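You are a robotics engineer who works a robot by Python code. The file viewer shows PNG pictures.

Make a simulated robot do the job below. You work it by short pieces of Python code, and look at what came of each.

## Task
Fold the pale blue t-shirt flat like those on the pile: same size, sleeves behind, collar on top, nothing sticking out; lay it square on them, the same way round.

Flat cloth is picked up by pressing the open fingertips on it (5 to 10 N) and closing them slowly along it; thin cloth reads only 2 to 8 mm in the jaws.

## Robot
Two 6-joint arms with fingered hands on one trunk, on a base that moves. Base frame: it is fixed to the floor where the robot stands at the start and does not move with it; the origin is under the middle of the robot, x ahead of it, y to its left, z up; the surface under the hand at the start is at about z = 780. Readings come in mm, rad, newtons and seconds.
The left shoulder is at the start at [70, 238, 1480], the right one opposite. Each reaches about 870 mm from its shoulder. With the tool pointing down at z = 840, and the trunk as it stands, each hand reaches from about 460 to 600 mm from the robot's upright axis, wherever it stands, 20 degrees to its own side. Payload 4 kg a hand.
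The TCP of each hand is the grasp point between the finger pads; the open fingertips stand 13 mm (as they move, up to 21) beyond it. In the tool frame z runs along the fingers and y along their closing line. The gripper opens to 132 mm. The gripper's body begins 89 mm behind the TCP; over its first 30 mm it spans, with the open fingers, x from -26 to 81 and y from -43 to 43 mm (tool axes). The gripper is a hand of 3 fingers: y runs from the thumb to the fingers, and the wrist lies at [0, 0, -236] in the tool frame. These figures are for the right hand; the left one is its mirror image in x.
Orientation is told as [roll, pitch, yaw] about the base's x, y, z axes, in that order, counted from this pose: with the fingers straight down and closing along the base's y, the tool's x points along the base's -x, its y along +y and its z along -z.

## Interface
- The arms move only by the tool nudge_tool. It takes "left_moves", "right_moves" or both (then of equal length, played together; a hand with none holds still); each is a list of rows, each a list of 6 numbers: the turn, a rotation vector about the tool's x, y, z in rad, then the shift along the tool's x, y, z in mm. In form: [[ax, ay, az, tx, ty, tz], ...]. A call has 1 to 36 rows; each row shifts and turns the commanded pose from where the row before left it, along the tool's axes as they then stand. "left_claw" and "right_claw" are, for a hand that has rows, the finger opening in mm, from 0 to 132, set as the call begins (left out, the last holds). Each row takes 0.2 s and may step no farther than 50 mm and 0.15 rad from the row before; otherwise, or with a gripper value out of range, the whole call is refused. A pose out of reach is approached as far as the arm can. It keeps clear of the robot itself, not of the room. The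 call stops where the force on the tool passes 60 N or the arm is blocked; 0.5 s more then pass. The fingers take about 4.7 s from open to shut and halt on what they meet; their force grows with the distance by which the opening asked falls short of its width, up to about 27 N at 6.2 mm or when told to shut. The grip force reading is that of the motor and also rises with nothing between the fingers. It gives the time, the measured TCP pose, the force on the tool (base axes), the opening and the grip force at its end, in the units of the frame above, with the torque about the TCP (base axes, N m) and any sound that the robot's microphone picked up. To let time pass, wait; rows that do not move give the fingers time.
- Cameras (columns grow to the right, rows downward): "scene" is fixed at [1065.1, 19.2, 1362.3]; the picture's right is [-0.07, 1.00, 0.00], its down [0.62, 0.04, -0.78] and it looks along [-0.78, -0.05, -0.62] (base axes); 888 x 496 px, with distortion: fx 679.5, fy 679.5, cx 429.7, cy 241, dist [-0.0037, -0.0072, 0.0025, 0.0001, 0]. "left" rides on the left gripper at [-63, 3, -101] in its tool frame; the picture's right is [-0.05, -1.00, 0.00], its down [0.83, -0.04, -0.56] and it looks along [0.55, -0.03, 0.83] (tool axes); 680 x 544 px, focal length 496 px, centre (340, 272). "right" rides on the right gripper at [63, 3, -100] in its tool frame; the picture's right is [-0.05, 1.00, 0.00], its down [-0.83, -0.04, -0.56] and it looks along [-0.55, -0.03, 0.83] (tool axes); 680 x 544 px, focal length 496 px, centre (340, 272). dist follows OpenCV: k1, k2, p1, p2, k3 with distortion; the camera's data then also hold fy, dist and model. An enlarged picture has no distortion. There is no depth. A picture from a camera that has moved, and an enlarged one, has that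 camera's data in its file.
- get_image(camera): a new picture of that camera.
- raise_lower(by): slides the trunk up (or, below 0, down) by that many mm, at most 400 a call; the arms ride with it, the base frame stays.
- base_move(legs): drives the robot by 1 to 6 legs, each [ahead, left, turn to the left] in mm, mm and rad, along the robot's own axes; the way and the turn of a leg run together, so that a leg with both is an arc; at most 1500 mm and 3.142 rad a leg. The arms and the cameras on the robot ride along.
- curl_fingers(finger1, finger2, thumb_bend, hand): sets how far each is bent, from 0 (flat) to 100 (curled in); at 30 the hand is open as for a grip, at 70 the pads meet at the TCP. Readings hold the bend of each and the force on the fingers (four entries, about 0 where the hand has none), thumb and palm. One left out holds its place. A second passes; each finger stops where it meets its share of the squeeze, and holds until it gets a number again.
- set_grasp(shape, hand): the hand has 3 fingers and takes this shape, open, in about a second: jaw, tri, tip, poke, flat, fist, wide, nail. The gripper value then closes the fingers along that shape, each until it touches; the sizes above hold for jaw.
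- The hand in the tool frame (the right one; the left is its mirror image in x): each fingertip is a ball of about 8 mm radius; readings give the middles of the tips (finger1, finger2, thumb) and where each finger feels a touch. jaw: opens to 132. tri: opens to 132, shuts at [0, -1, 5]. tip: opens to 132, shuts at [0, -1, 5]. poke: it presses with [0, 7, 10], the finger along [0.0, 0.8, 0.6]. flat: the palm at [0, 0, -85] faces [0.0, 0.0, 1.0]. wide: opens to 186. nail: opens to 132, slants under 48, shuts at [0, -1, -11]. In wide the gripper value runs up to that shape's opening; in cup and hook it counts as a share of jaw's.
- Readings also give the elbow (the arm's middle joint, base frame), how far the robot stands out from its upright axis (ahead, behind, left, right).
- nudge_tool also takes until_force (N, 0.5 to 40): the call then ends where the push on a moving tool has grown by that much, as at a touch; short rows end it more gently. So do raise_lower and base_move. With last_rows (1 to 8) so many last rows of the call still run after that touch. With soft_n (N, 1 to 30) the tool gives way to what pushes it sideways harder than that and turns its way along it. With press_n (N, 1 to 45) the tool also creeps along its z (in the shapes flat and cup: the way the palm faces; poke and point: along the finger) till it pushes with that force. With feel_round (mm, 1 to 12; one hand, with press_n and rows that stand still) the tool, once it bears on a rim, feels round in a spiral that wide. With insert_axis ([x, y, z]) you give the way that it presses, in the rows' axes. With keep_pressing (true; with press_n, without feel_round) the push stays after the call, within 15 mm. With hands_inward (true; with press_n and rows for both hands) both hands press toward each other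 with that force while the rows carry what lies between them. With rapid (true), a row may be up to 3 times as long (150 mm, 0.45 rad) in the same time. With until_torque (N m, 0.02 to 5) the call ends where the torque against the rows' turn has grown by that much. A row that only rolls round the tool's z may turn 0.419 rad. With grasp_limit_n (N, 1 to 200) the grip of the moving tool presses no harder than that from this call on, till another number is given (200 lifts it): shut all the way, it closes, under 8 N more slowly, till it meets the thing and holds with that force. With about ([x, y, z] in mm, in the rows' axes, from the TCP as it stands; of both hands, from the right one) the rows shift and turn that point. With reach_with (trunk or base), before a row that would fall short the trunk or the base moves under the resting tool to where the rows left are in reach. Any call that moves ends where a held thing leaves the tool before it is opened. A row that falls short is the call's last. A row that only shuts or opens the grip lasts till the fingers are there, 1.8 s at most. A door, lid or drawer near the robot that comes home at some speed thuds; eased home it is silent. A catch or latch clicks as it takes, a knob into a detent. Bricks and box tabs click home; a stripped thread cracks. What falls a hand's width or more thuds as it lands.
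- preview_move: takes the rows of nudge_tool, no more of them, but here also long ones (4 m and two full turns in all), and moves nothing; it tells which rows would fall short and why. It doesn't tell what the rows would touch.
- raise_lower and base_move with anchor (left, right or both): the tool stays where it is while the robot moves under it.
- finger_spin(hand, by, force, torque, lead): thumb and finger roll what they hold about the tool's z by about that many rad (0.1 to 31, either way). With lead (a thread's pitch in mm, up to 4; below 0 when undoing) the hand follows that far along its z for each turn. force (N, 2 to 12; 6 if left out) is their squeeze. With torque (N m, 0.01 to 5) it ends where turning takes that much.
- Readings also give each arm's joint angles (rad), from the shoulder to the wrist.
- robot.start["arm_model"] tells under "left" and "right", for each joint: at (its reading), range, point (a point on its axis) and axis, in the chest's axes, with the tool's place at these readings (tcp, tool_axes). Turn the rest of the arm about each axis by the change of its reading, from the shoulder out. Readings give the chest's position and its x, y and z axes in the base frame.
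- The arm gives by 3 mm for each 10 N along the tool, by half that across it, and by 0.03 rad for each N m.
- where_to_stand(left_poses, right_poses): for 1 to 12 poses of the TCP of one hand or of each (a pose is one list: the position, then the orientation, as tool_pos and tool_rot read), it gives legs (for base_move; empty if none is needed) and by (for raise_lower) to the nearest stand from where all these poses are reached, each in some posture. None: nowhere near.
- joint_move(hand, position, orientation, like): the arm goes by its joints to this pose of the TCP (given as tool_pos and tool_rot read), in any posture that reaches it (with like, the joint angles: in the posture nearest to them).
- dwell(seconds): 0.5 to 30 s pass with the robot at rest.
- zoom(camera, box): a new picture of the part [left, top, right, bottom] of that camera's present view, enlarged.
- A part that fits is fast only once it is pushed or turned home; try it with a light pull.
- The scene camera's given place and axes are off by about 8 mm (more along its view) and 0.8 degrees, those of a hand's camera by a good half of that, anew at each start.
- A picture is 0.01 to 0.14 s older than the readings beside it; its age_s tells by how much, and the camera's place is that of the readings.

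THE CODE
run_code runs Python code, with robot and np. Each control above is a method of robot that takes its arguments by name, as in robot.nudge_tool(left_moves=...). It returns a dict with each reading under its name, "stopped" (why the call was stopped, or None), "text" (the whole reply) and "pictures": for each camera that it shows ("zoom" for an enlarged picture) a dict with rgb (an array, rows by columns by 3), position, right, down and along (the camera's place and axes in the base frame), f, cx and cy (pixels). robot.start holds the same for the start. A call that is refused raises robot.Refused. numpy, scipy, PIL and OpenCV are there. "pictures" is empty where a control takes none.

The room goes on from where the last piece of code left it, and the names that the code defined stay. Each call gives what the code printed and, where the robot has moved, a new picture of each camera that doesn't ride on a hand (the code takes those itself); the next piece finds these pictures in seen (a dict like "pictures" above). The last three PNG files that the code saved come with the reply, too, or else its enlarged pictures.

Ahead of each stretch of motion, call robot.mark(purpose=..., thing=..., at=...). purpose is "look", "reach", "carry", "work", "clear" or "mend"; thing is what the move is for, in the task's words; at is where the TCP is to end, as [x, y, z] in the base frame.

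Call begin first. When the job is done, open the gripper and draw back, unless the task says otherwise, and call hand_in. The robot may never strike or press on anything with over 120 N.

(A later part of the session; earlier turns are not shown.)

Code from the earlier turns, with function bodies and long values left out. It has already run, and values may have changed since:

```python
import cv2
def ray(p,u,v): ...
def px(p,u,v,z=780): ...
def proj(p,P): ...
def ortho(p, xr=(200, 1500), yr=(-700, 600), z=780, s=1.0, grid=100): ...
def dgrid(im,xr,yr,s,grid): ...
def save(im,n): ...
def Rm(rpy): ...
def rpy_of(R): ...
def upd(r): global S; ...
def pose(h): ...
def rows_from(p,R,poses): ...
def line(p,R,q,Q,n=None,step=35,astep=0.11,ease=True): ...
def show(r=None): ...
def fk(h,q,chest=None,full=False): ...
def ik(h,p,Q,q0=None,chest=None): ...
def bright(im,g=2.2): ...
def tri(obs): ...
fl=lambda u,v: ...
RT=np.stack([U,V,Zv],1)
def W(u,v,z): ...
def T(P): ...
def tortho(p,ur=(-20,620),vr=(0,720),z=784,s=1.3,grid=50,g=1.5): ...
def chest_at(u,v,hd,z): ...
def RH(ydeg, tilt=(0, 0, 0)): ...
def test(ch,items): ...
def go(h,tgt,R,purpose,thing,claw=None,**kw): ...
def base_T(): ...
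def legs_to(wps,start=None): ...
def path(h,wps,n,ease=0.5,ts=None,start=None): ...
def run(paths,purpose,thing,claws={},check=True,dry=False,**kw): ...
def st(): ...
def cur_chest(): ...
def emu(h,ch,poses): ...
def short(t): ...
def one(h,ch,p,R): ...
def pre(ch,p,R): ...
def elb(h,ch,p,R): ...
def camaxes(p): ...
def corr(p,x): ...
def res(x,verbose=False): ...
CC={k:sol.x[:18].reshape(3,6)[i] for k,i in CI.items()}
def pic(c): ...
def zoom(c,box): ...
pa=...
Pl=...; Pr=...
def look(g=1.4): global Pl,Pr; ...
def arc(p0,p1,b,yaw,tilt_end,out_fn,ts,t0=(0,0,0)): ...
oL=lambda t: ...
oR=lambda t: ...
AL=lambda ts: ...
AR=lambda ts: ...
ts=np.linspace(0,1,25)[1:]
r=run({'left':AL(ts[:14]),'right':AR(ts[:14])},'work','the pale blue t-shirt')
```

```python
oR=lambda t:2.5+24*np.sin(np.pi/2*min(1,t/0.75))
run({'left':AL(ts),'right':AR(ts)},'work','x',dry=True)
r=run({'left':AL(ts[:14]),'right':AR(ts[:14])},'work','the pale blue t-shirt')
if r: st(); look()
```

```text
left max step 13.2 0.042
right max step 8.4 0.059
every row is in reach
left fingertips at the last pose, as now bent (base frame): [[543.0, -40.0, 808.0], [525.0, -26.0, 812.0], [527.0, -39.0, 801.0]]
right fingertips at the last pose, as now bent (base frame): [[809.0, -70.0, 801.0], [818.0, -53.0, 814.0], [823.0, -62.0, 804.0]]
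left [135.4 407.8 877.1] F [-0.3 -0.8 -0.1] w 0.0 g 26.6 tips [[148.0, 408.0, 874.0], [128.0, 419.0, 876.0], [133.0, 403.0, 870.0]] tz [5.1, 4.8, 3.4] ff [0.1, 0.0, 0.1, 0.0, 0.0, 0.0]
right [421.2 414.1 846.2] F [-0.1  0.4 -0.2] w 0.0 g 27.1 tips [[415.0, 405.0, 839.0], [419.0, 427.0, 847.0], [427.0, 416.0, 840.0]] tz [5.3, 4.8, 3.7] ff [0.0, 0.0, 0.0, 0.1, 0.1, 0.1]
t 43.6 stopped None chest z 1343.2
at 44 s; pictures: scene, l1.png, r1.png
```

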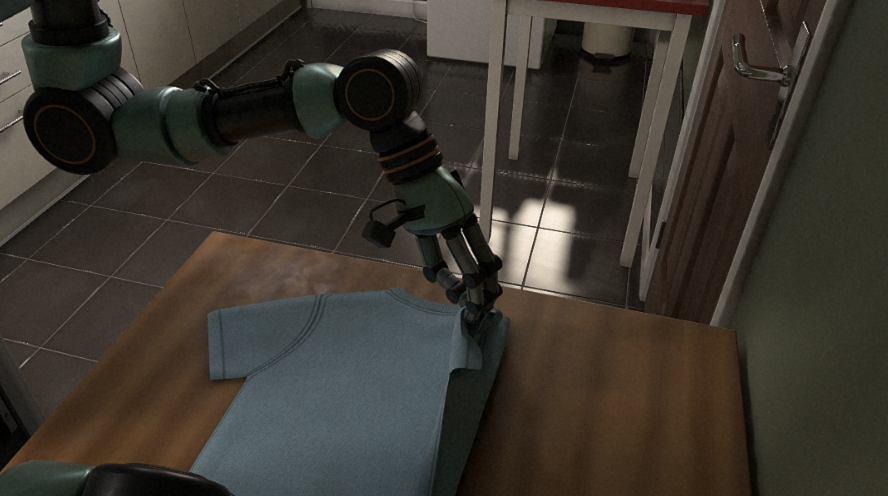

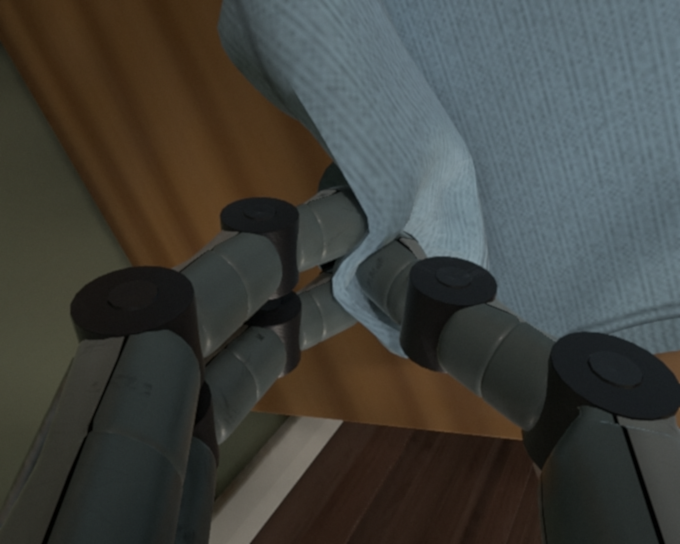

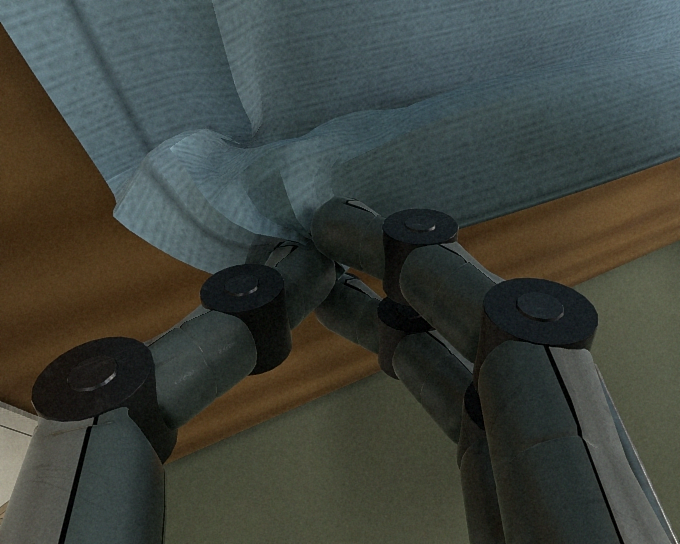

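```python
r=run({'left':AL(ts[14:]),'right':AR(ts[14:])},'work','the pale blue t-shirt')
if r:
    st(); Pl=pic('left');Pr=pic('right'); Ps=pic('scene')
    save(tortho(Ps,ur=(-30,420),vr=(40,640),z=790,s=1.5),'o1'); save(bright(zoom('scene',[300,230,600,496])['rgb'],1.5),'z1'); save(bright(Pr['rgb'],1.4),'r1')
```

```text
left [136.5 336.2 811.8] F [-0.5 -0.4  0. ] w 0.0 g 27.6 tips [[149.0, 337.0, 809.0], [129.0, 347.0, 814.0], [134.0, 334.0, 803.0]] tz [5.1, 4.8, 3.4] ff [0.1, 0.0, 0.0, 0.0, 0.0, 0.1]
right [419.6 368.7 812.6] F [0.4 0.1 0. ] w 0.0 g 27.4 tips [[412.0, 362.0, 803.0], [418.0, 381.0, 817.0], [426.0, 372.0, 807.0]] tz [5.3, 4.8, 3.7] ff [0.1, 0.0, 0.0, 0.0, 0.0, 0.0]
t 46.9 stopped None chest z 1343.3
at 47 s; pictures: scene, o1.png, z1.png, r1.png
```

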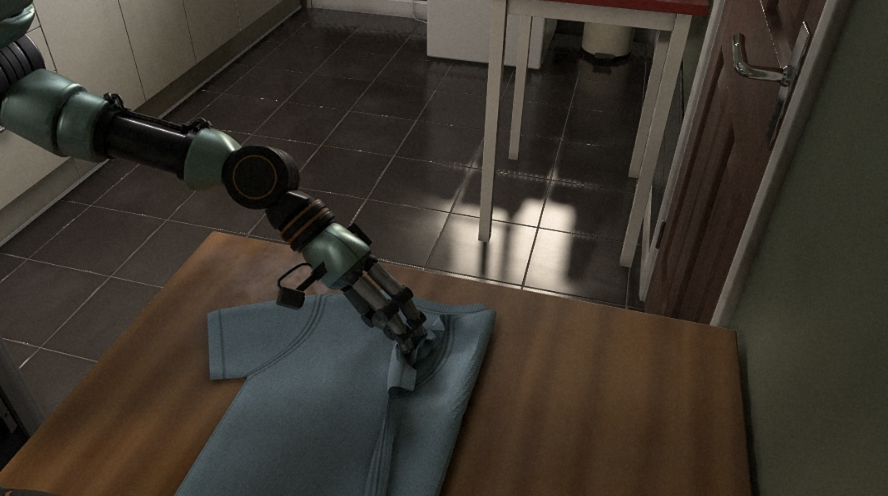

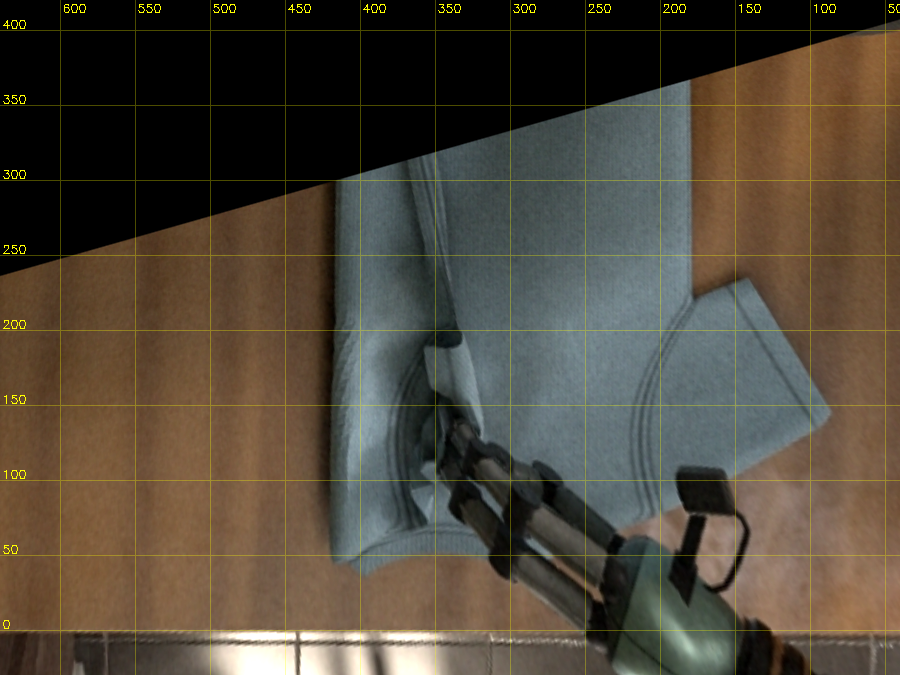

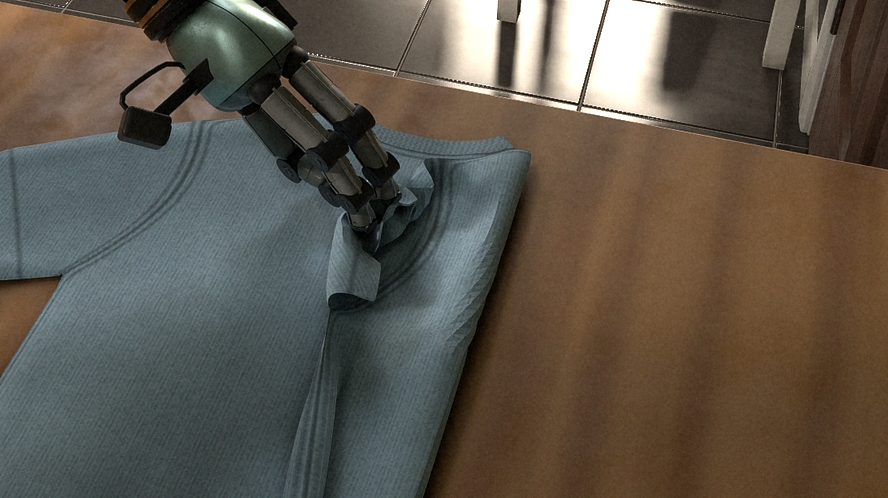

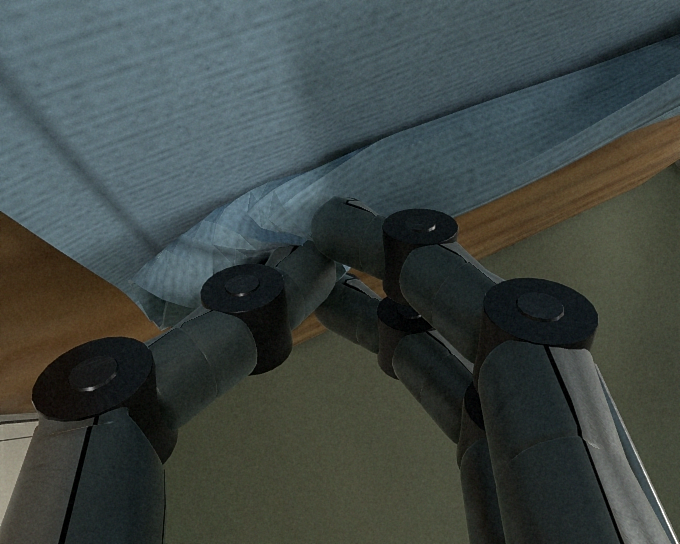

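```python
RL=pose('left')[1];RR=pose('right')[1]
pa={'left':path('left',[(W(136,352,832),RL),(W(136,361,812),RL)],9,ease=.3),'right':path('right',[(W(420,384,826),RR),(W(420,391,811),RR)],9,ease=.3)}
r=run(pa,'work','the pale blue t-shirt')
if r:
    st(); Pl=pic('left');Pr=pic('right'); Ps=pic('scene')
    save(tortho(Ps,ur=(-30,420),vr=(40,640),z=790,s=1.5),'o1'); save(bright(zoom('scene',[300,230,600,496])['rgb'],1.5),'z1'); save(bright(Pr['rgb'],1.4),'r1')
```

```text
left [135.7 361.  812. ] F [-0.8 -0.6  0.1] w 0.0 g 27.5 tips [[148.0, 362.0, 810.0], [128.0, 372.0, 814.0], [134.0, 359.0, 803.0]] tz [5.1, 4.8, 3.4] ff [0.0, 0.0, 0.0, 0.1, 0.1, 0.0]
right [420.6 391.3 811.2] F [-0.2  0.2  0.3] w 0.0 g 27.4 tips [[413.0, 385.0, 802.0], [419.0, 403.0, 816.0], [427.0, 395.0, 805.0]] tz [5.3, 4.8, 3.7] ff [0.1, 0.0, 0.1, 0.0, 0.1, 0.0]
t 49.2 stopped None chest z 1343.3
at 49 s; pictures: scene, o1.png, z1.png, r1.png
```

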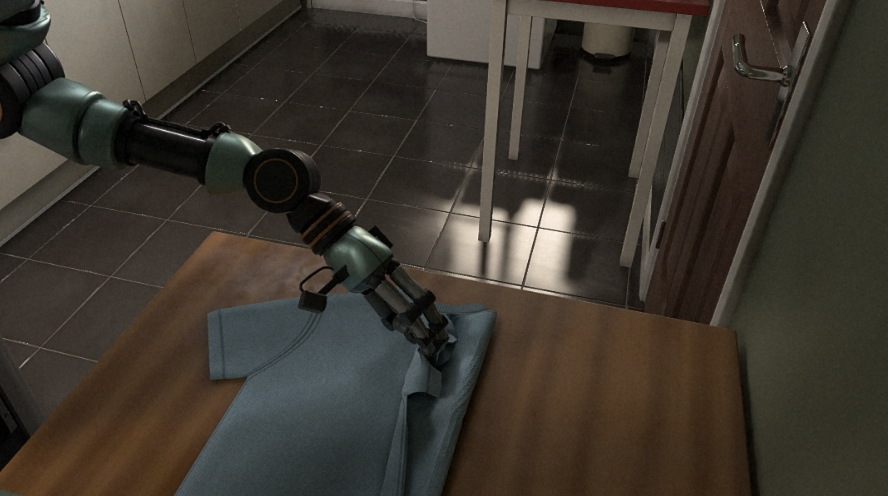

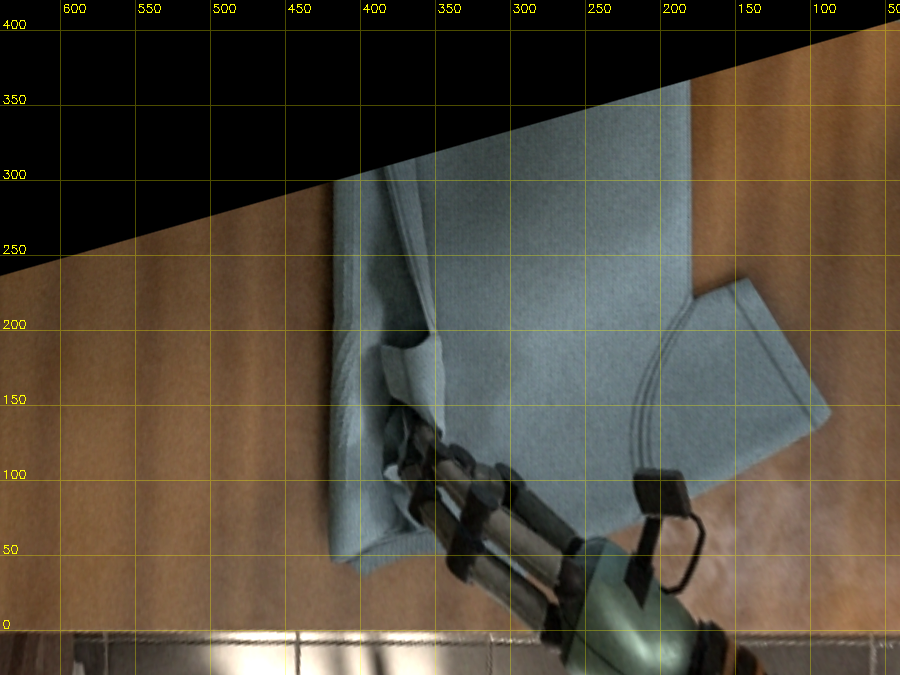

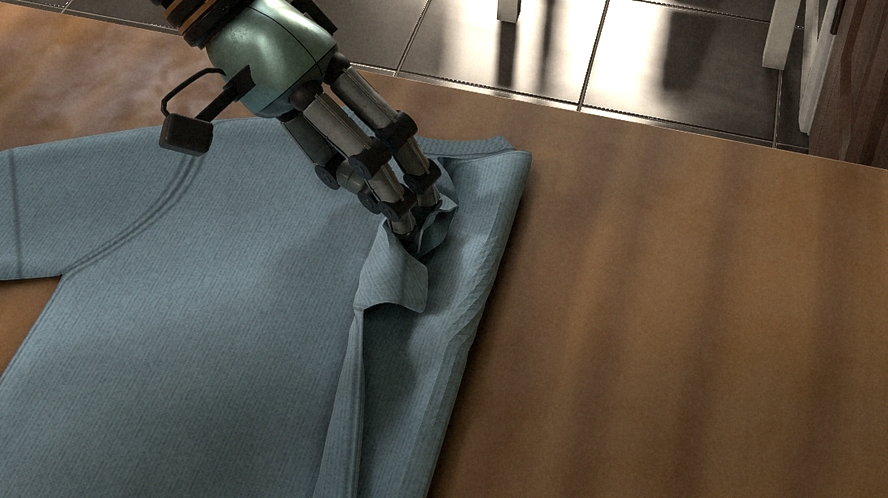

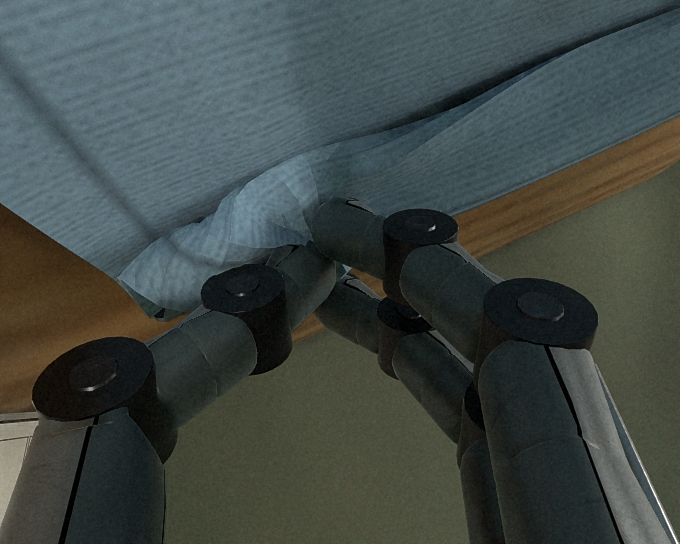

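```python
pa={'left':path('left',[(W(136,395,858),RH(60,(42,-14,0))),(W(136,440,868),RH(60,(32,-14,0)))],10,ease=.5),
    'right':path('right',[(W(420,410,834),RH(180,(36,26,0))),(W(420,438,839),RH(180,(30,25,0)))],10,ease=.5)}
r=run(pa,'mend','the pale blue t-shirt')
def look2(g=1.4):
    global Pl,Pr,Ps
    st(); Pl=pic('left');Pr=pic('right'); Ps=pic('scene')
    save(tortho(Ps,ur=(-30,420),vr=(40,640),z=790,s=1.5),'o1'); save(bright(zoom('scene',[300,230,600,496])['rgb'],1.5),'z1'); save(bright(Pr['rgb'],g),'r1')
if r: look2()
```

```text
left [136.1 439.4 868. ] F [-0.6 -0.7  0.1] w 0.0 g 26.8 tips [[149.0, 439.0, 865.0], [129.0, 450.0, 867.0], [134.0, 435.0, 860.0]] tz [5.1, 4.8, 3.4] ff [0.0, 0.0, 0.1, 0.0, 0.0, 0.0]
right [420.2 437.7 839.1] F [-0.2  0.5 -0.3] w 0.0 g 27.2 tips [[413.0, 430.0, 831.0], [418.0, 450.0, 842.0], [426.0, 440.0, 833.0]] tz [5.3, 4.8, 3.7] ff [0.0, 0.0, 0.0, 0.0, 0.0, 0.0]
t 51.8 stopped None chest z 1343.3
at 52 s; pictures: scene, o1.png, z1.png, r1.png
```

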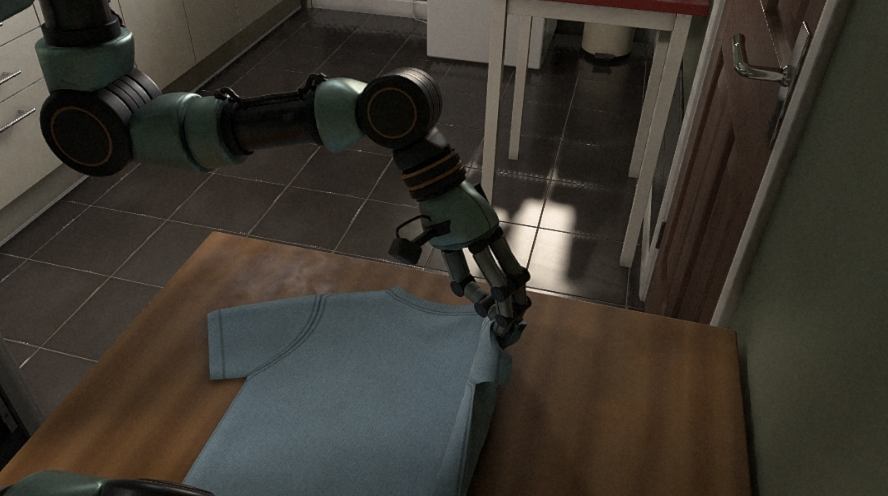

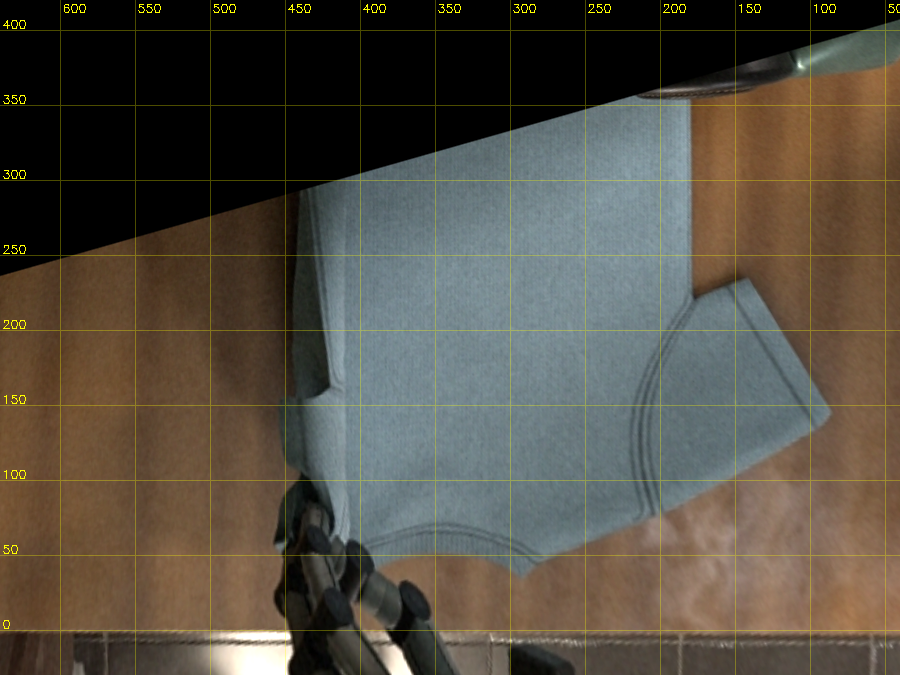

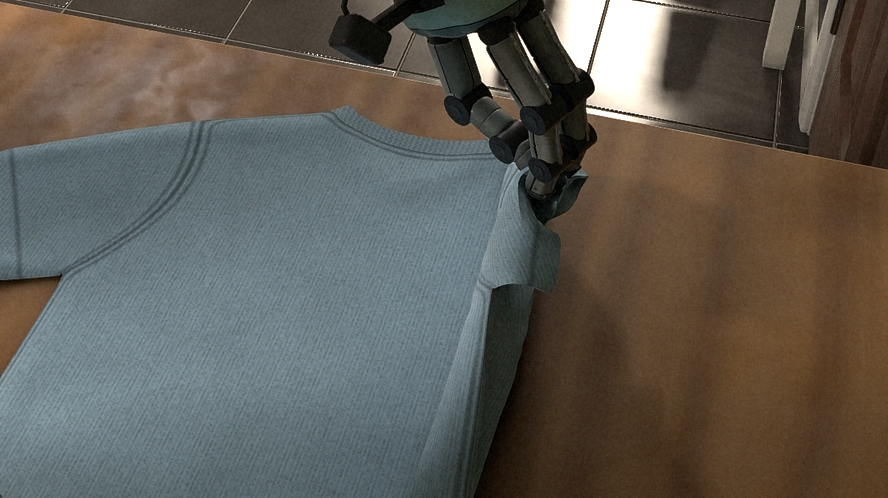

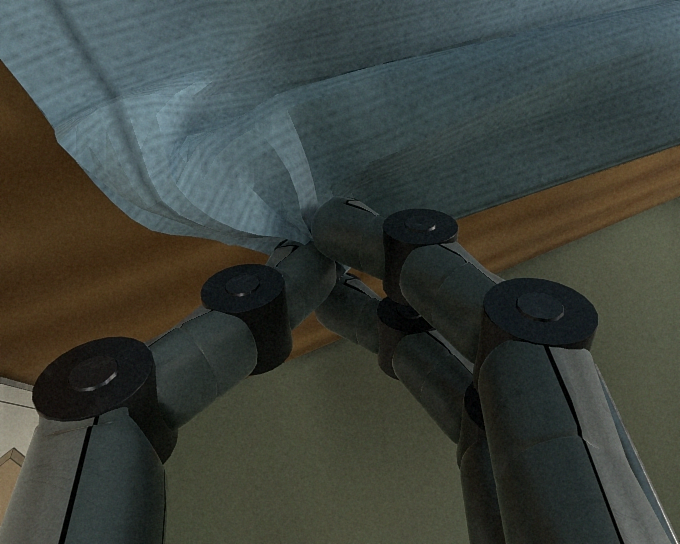

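```python
pa={'left':path('left',[(W(136,425,852),RH(60,(35,-14,0))),(W(136,385,832),RH(60,(46,-14,0))),(W(136,352,810),RH(60,(55,-14,0)))],13,ease=.5,ts=[0,.25,.62,1]),
    'right':path('right',[(W(420,430,825),RH(180,(32,25,0))),(W(420,406,817),RH(180,(38,26,0))),(W(420,384,809),RH(180,(42,27,0)))],13,ease=.5,ts=[0,.25,.62,1])}
r=run(pa,'work','the pale blue t-shirt')
if r: look2()
```

```text
left [135.9 351.8 808.9] F [-0.4 -0.2  0. ] w 0.0 g 27.3 tips [[149.0, 353.0, 807.0], [128.0, 362.0, 812.0], [134.0, 350.0, 800.0]] tz [5.1, 4.8, 3.4] ff [0.1, 0.0, 0.1, 0.0, 0.0, 0.0]
right [419.7 384.1 808.8] F [-0.1  0.5  0. ] w 0.0 g 26.8 tips [[412.0, 378.0, 799.0], [418.0, 396.0, 814.0], [426.0, 388.0, 803.0]] tz [5.3, 4.8, 3.7] ff [0.1, 0.1, 0.1, 0.1, 0.0, 0.0]
t 54.9 stopped None chest z 1343.3
at 55 s; pictures: scene, o1.png, z1.png, r1.png
```

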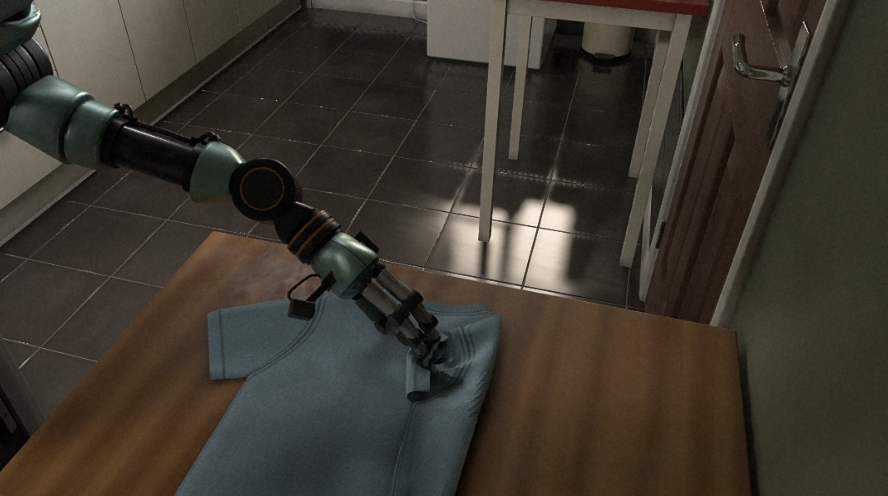

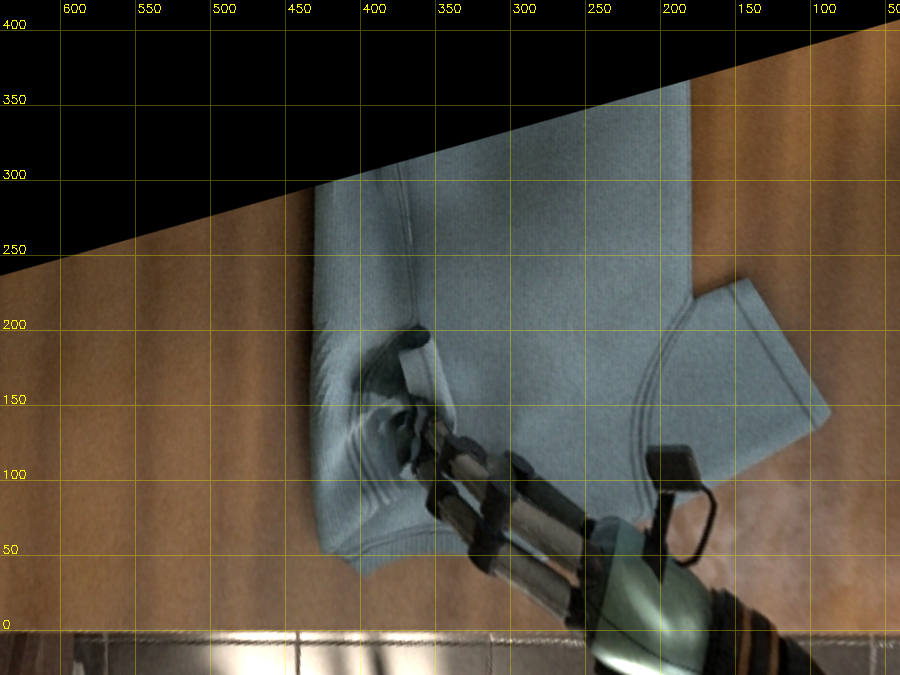

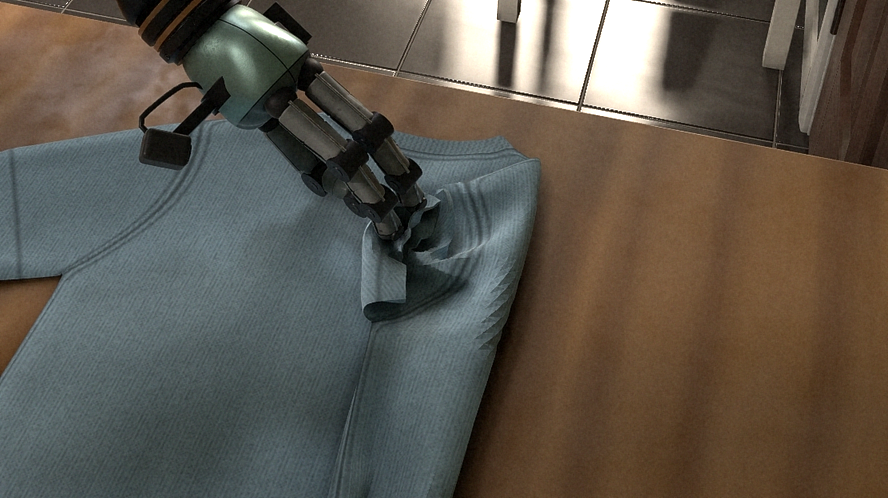

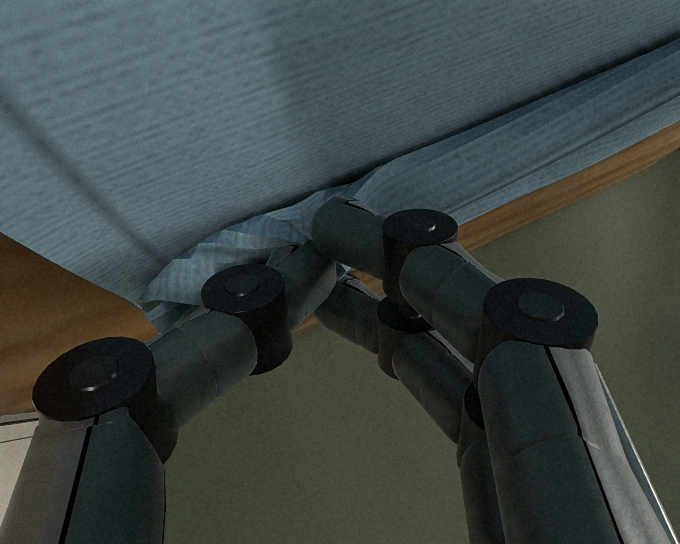

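```python
RL=pose('left')[1];RR=pose('right')[1]
pa={'left':path('left',[(W(136,346,815),RL),(W(136,338,822),RL),(W(130,290,850),RL),(W(120,260,900),RH(75,(35,-14,0)))],18,ease=.2,ts=[0,.22,.42,.75,1]),
    'right':path('right',[(W(427,380,812),RR),(W(436,374,816),RR),(W(450,335,845),RR),(W(465,300,900),RH(180,(25,22,0)))],18,ease=.2,ts=[0,.22,.42,.75,1])}
r=run(pa,'clear','the pale blue t-shirt',claws={'left':36,'right':36})
if r: look2()
```

```text
left [120.1 260.2 900. ] F [-0.6 -0.3  0. ] w 36.7 g 0.1 tips [[137.0, 281.0, 914.0], [115.0, 286.0, 912.0], [116.0, 241.0, 880.0]] tz [4.7, 4.1, 4.0] ff [0.0, 0.0, 0.0, 0.0, 0.1, 0.1]
right [464.8 300.2 900. ] F [-0.1  0.5  0.1] w 36.4 g 0.0 tips [[438.0, 289.0, 901.0], [439.0, 311.0, 911.0], [489.0, 304.0, 886.0]] tz [4.6, 4.9, 4.3] ff [0.0, 0.1, 0.1, 0.0, 0.0, 0.0]
t 59.7 stopped None chest z 1343.3
at 60 s; pictures: scene, o1.png, z1.png, r1.png
```

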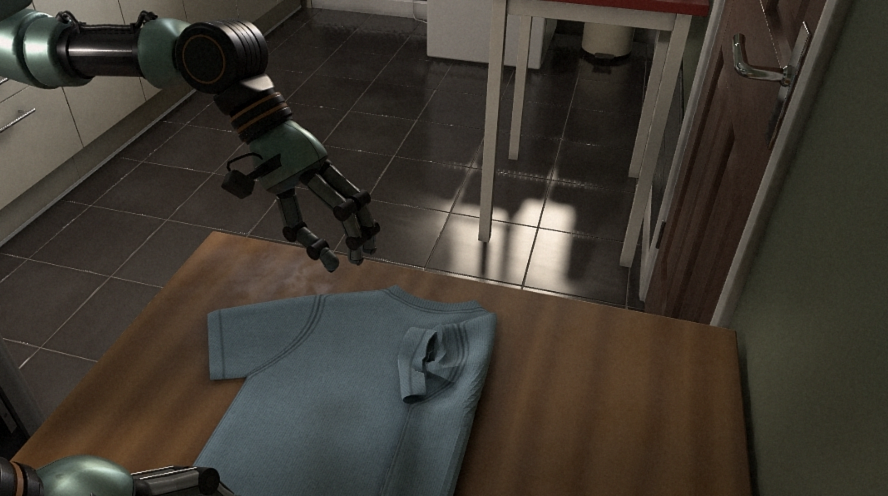

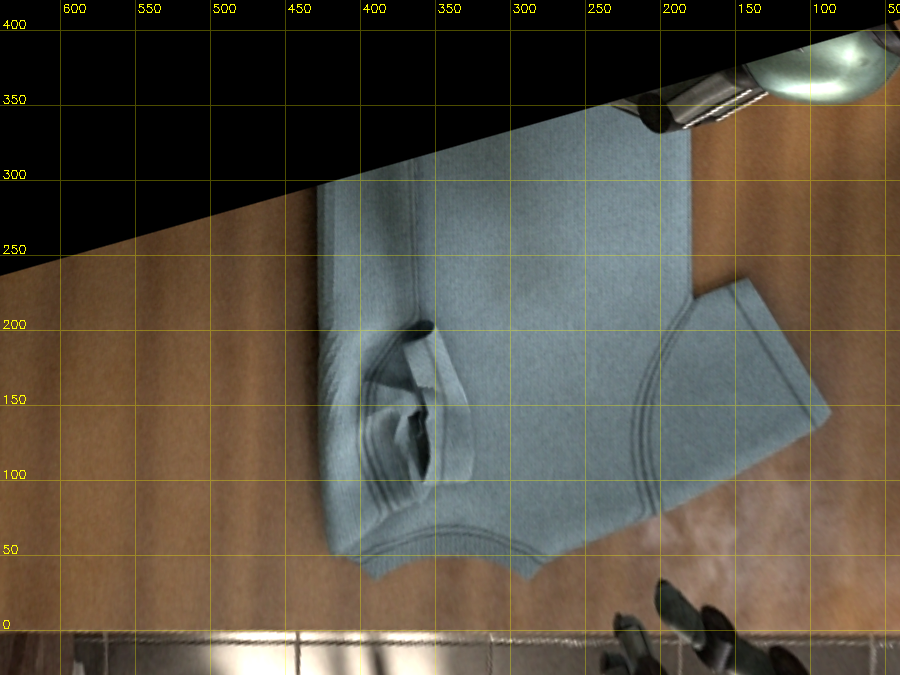

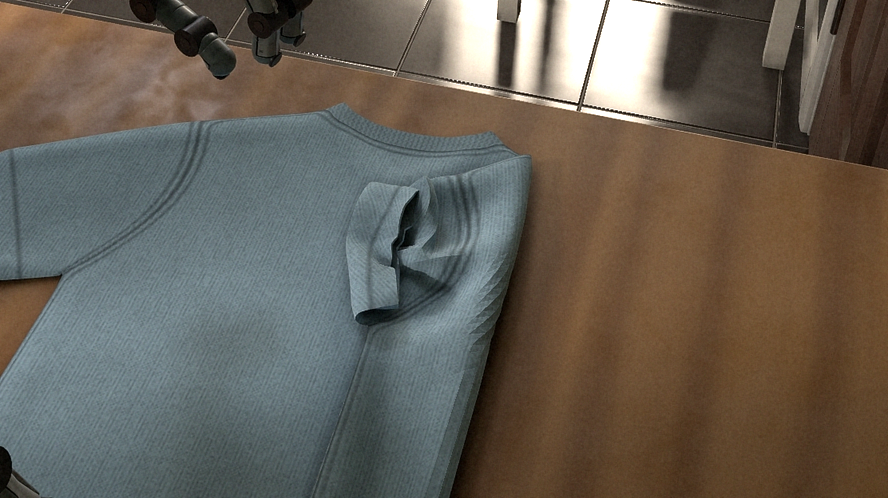

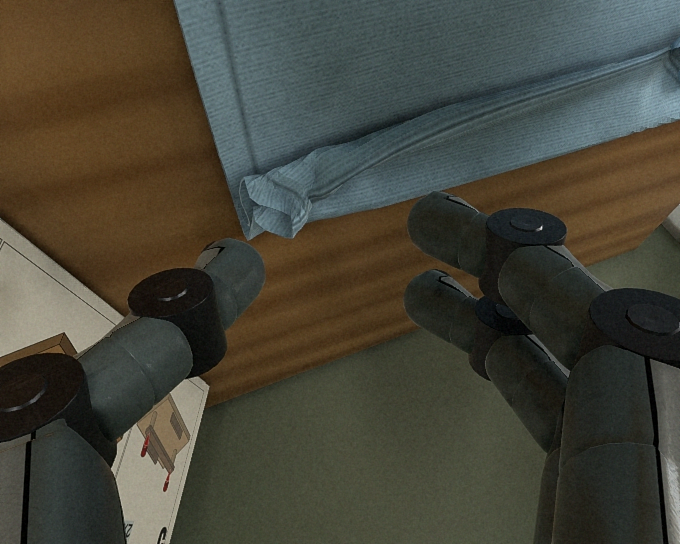

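```python
Zr=zoom('right',[200,110,400,270]); save(bright(Zr['rgb'],1.5),'z1')
save(tortho(Pr,ur=(280,520),vr=(280,500),z=792,s=3.6,grid=20,g=1.6),'o1')
Zs=zoom('scene',[370,300,510,420]); save(bright(Zs['rgb'],1.7),'z2')
```

```text
at 60 s; pictures: z1.png, o1.png, z2.png
```

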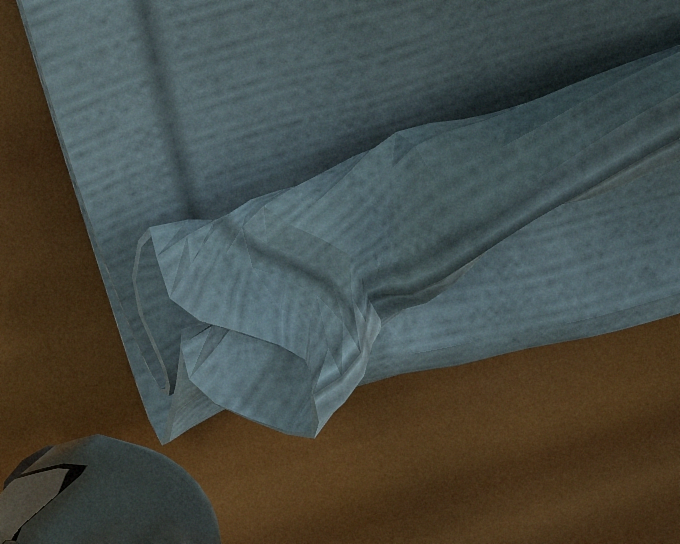

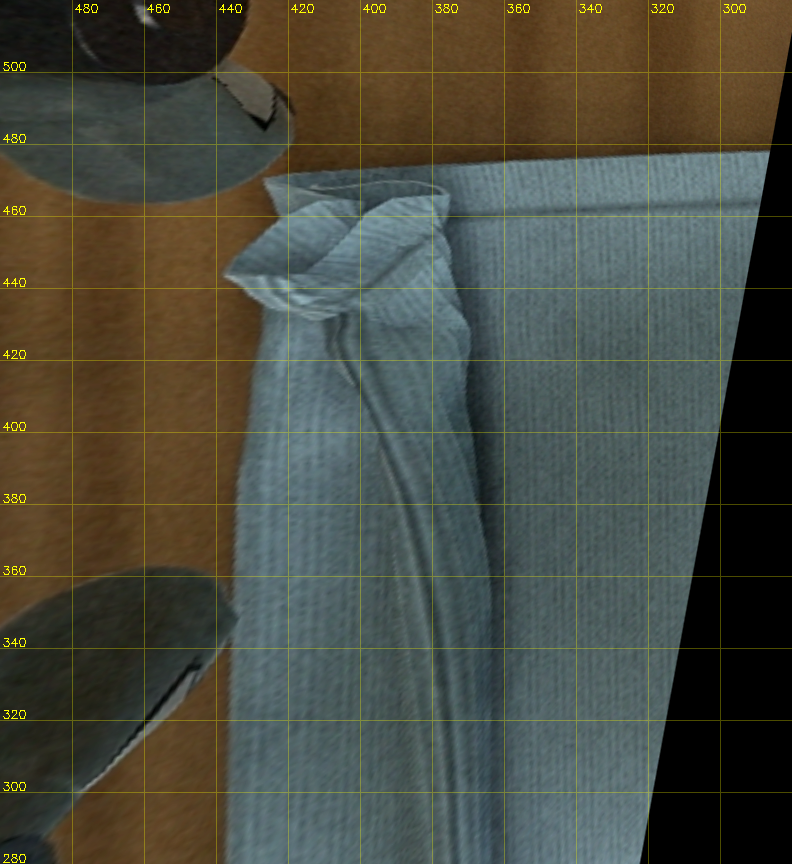

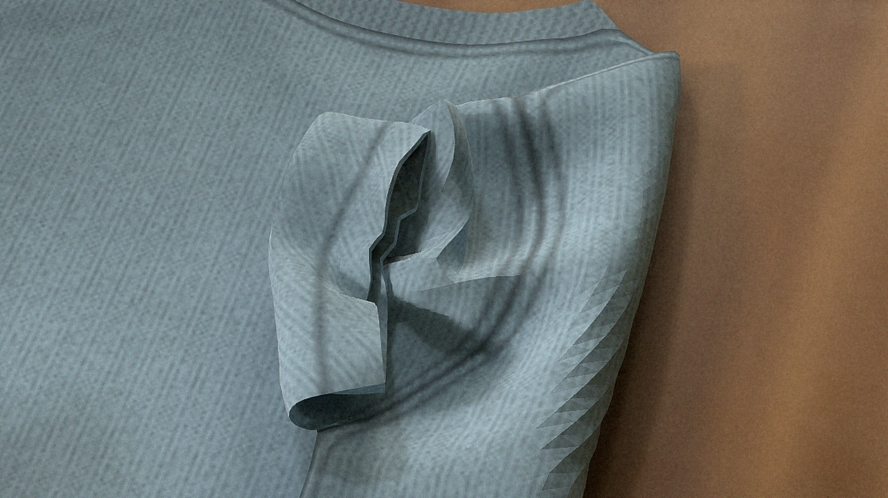

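```python
save(Pl['rgb'],'l1'); print(T(Pl['position']),RT.T@Pl['along'],T(Pr['position']),RT.T@Pr['along'])
print(np.round(proj(Pl,W(120,360,810))))
```

```text
[162.61411785 188.51628564 987.80483076] [-0.34559358  0.61856729 -0.70563504] [492.561122   192.19355285 958.47156684] [-0.23096182  0.85446744 -0.46539041]
[304. 185.]
at 60 s; pictures: l1.png
```

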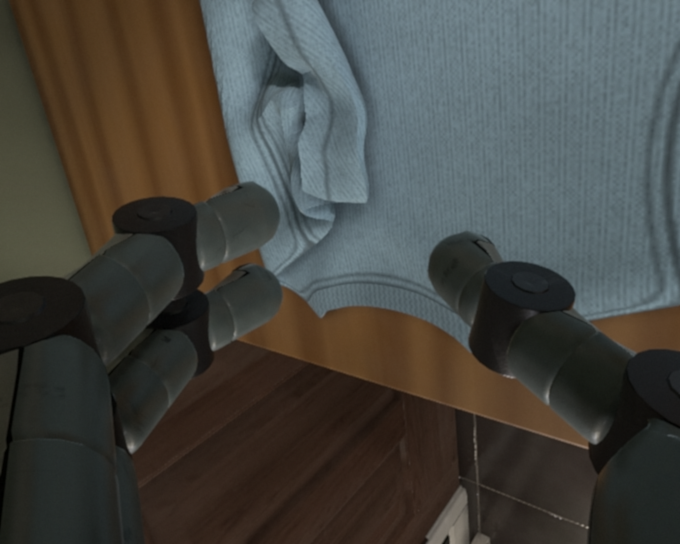

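```python
Zl=zoom('left',[190,0,490,260]); save(bright(Zl['rgb'],1.3),'z1')
for z in (795,805,815,825):
    X=px(Zs,428,131,z); print(z,T(X).round(),np.round(proj(Zl,X)),'| loop',T(px(Zs,322,113,z)).round(),np.round(proj(Zl,px(Zs,322,113,z))))
```

```text
795 [104. 360. 795.] [314. 438.] | loop [105. 330. 795.] [411. 437.]
805 [113. 363. 805.] [274. 411.] | loop [114. 333. 805.] [371. 408.]
815 [122. 365. 815.] [232. 382.] | loop [124. 336. 815.] [327. 377.]
825 [132. 368. 825.] [187. 351.] | loop [133. 339. 825.] [280. 343.]
at 60 s; pictures: z1.png
```

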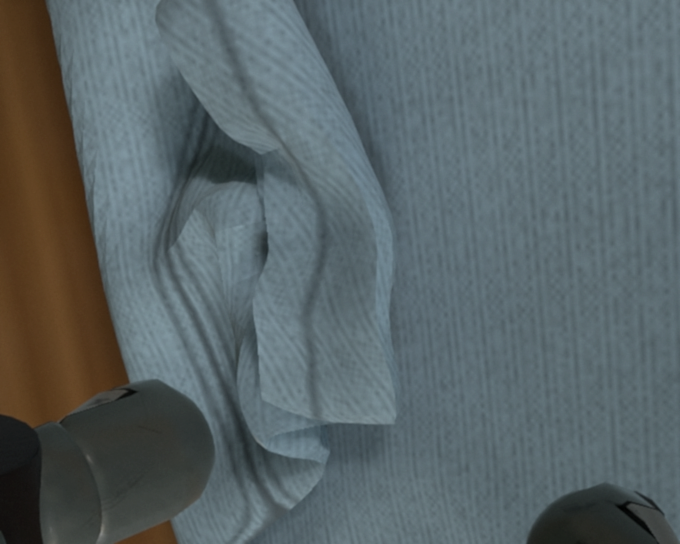

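```python
pa={'left':path('left',[(W(122,330,885),RH(85,(8,-14,0))),(W(126,385,850),RH(88,(-25,-8,0)))],14),
    'right':path('right',[(W(458,360,885),RH(135,(10,18,0))),(W(455,418,858),RH(90,(-12,12,0)))],14)}
r=run(pa,'mend','the pale blue t-shirt',claws={'left':24,'right':24})
if r:
    Pr_old,Zr_old=Pr,Zr
    st(); look()
```

```text
left hand would fall short: row 10, 11, 12, 13, 14 (row 10: joint 5 at its end (1 is at the shoulder); short by 9.0 mm and 0.087 rad; the last pose is in reach with the trunk moved by 50.0 mm; with reach_with the robot looks for a place from which the rows are in reach)
left fingertips at the last pose, as now bent (base frame): [[551.0, 32.0, 836.0], [528.0, 36.0, 833.0], [525.0, -12.0, 858.0]]
right fingertips at the last pose, as now bent (base frame): [[853.0, 3.0, 850.0], [875.0, -2.0, 845.0], [854.0, -50.0, 859.0]]
at 60 s; pictures: scene
```

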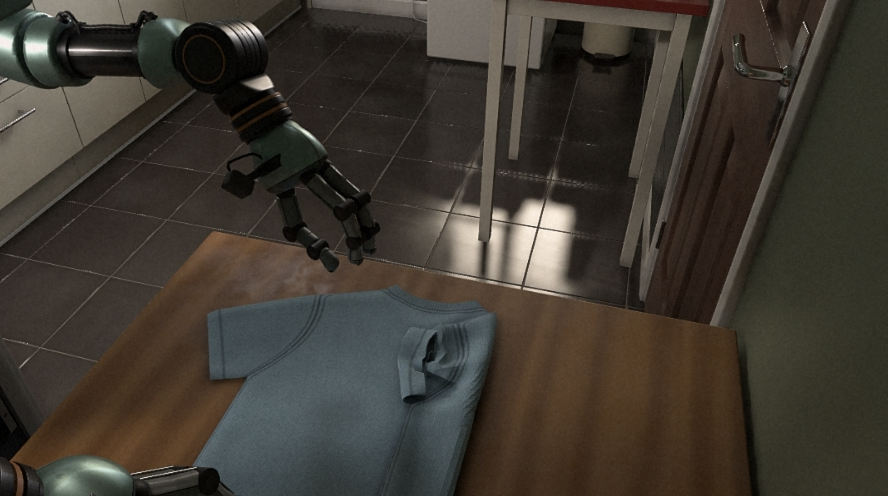

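```python
robot.mark(purpose='mend',thing='the pale blue t-shirt',at=[float(x) for x in W(455,418,858)])
upd(robot.raise_lower(by=45))
pa={'left':path('left',[(W(122,335,895),RH(85,(8,-14,0))),(W(126,380,845),RH(88,(-22,-9,0)))],14),
    'right':path('right',[(W(458,365,900),RH(135,(10,18,0))),(W(455,418,858),RH(90,(-12,12,0)))],14)}
r=run(pa,'mend','the pale blue t-shirt',claws={'left':24,'right':24})
if r:
    Pr_old,Zr_old=Pr,Zr
    st(); look()
```

```text
Traceback (most recent call last):
  File "code40", line 5, in <module>
    r=run(pa,'mend','the pale blue t-shirt',claws={'left':24,'right':24})
  File "code19", line 25, in run
    return upd(robot.nudge_tool(**a,**kw))
               ~~~~~~~~~~~~~~~~^^^^^^^^^^
Refused: row 6 steps farther than a row can; nothing moved
at 61 s; pictures: scene
```

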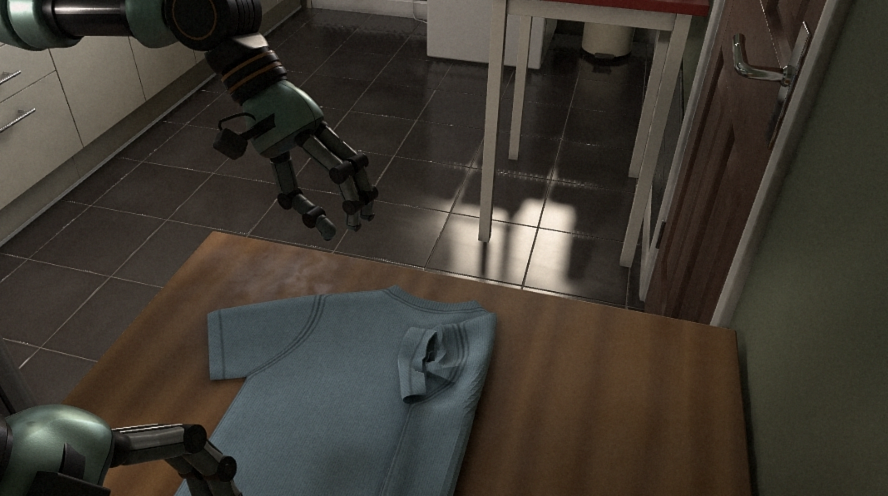

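```python
pa={'left':path('left',[(W(122,335,895),RH(85,(8,-14,0))),(W(126,380,845),RH(88,(-22,-9,0)))],17,ease=.4),
    'right':path('right',[(W(458,365,900),RH(135,(10,18,0))),(W(455,418,858),RH(90,(-12,12,0)))],17,ease=.4)}
r=run(pa,'mend','the pale blue t-shirt',claws={'left':24,'right':24})
if r:
    Pr_old,Zr_old=Pr,Zr
    st(); look()
```

```text
left [127.2 378.5 845.3] F [-0.5 -0.5  0. ] w 22.7 g 0.0 tips [[141.0, 395.0, 835.0], [117.0, 395.0, 830.0], [127.0, 357.0, 850.0]] tz [5.7, 6.2, 3.7] ff [0.0, 0.0, 0.0, 0.0, 0.0, 0.0]
right [457.1 417.1 857.5] F [0.1 0.2 0. ] w 25.2 g 0.0 tips [[444.0, 435.0, 851.0], [468.0, 436.0, 846.0], [457.0, 395.0, 858.0]] tz [5.0, 5.2, 3.9] ff [0.0, 0.0, 0.1, 0.0, 0.0, 0.0]
t 65.4 stopped None chest z 1387.5
at 65 s; pictures: scene, l1.png, r1.png
```

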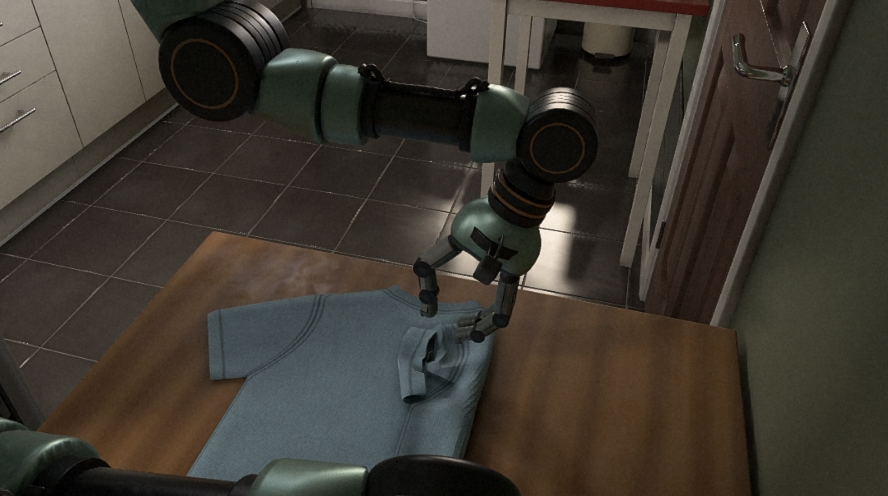

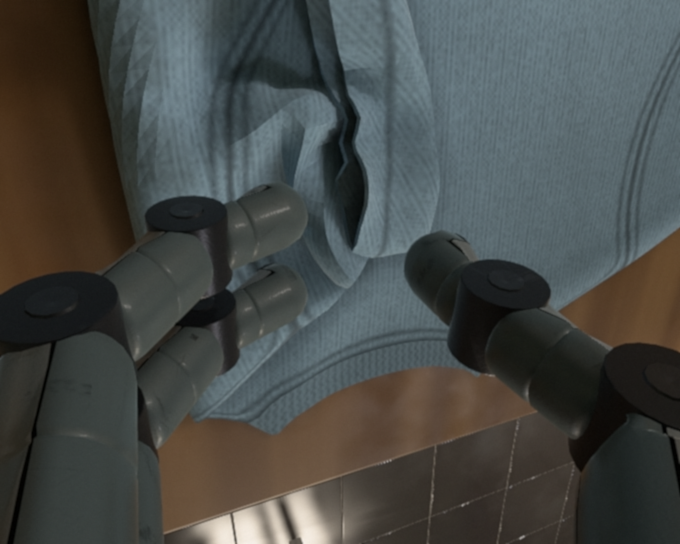

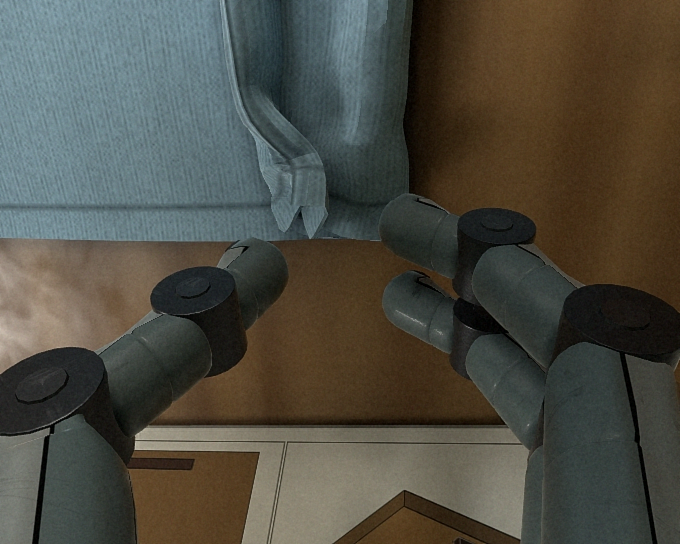

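```python
Zr=zoom('right',[200,60,440,252]); im=bright(Zr['rgb'],1.4).copy()
for z in (805,815,825,835):
    X=px(Zr_old,316,437,z); u,v=proj(Zr,X); print(z,T(X).round(),round(float(u)),round(float(v))); cv2.circle(im,(int(u),int(v)),3,(255,0,0),-1)
save(im,'z1')
Zl=zoom('left',[220,70,470,300]); save(bright(Zl['rgb'],1.3),'z2')
print(tri([(Zs,428,131),(Pl,355,251)])[1],T(tri([(Zs,428,131),(Pl,355,251)])[0]))
```

```text
805 [447. 420. 805.] 504 374
815 [450. 405. 815.] 367 415
825 [453. 390. 825.] 221 460
835 [456. 375. 835.] 66 506
[1.829736953713693, 1.4040244523490673] [116.60222553 363.17827445 809.25600111]
at 65 s; pictures: z1.png, z2.png
```

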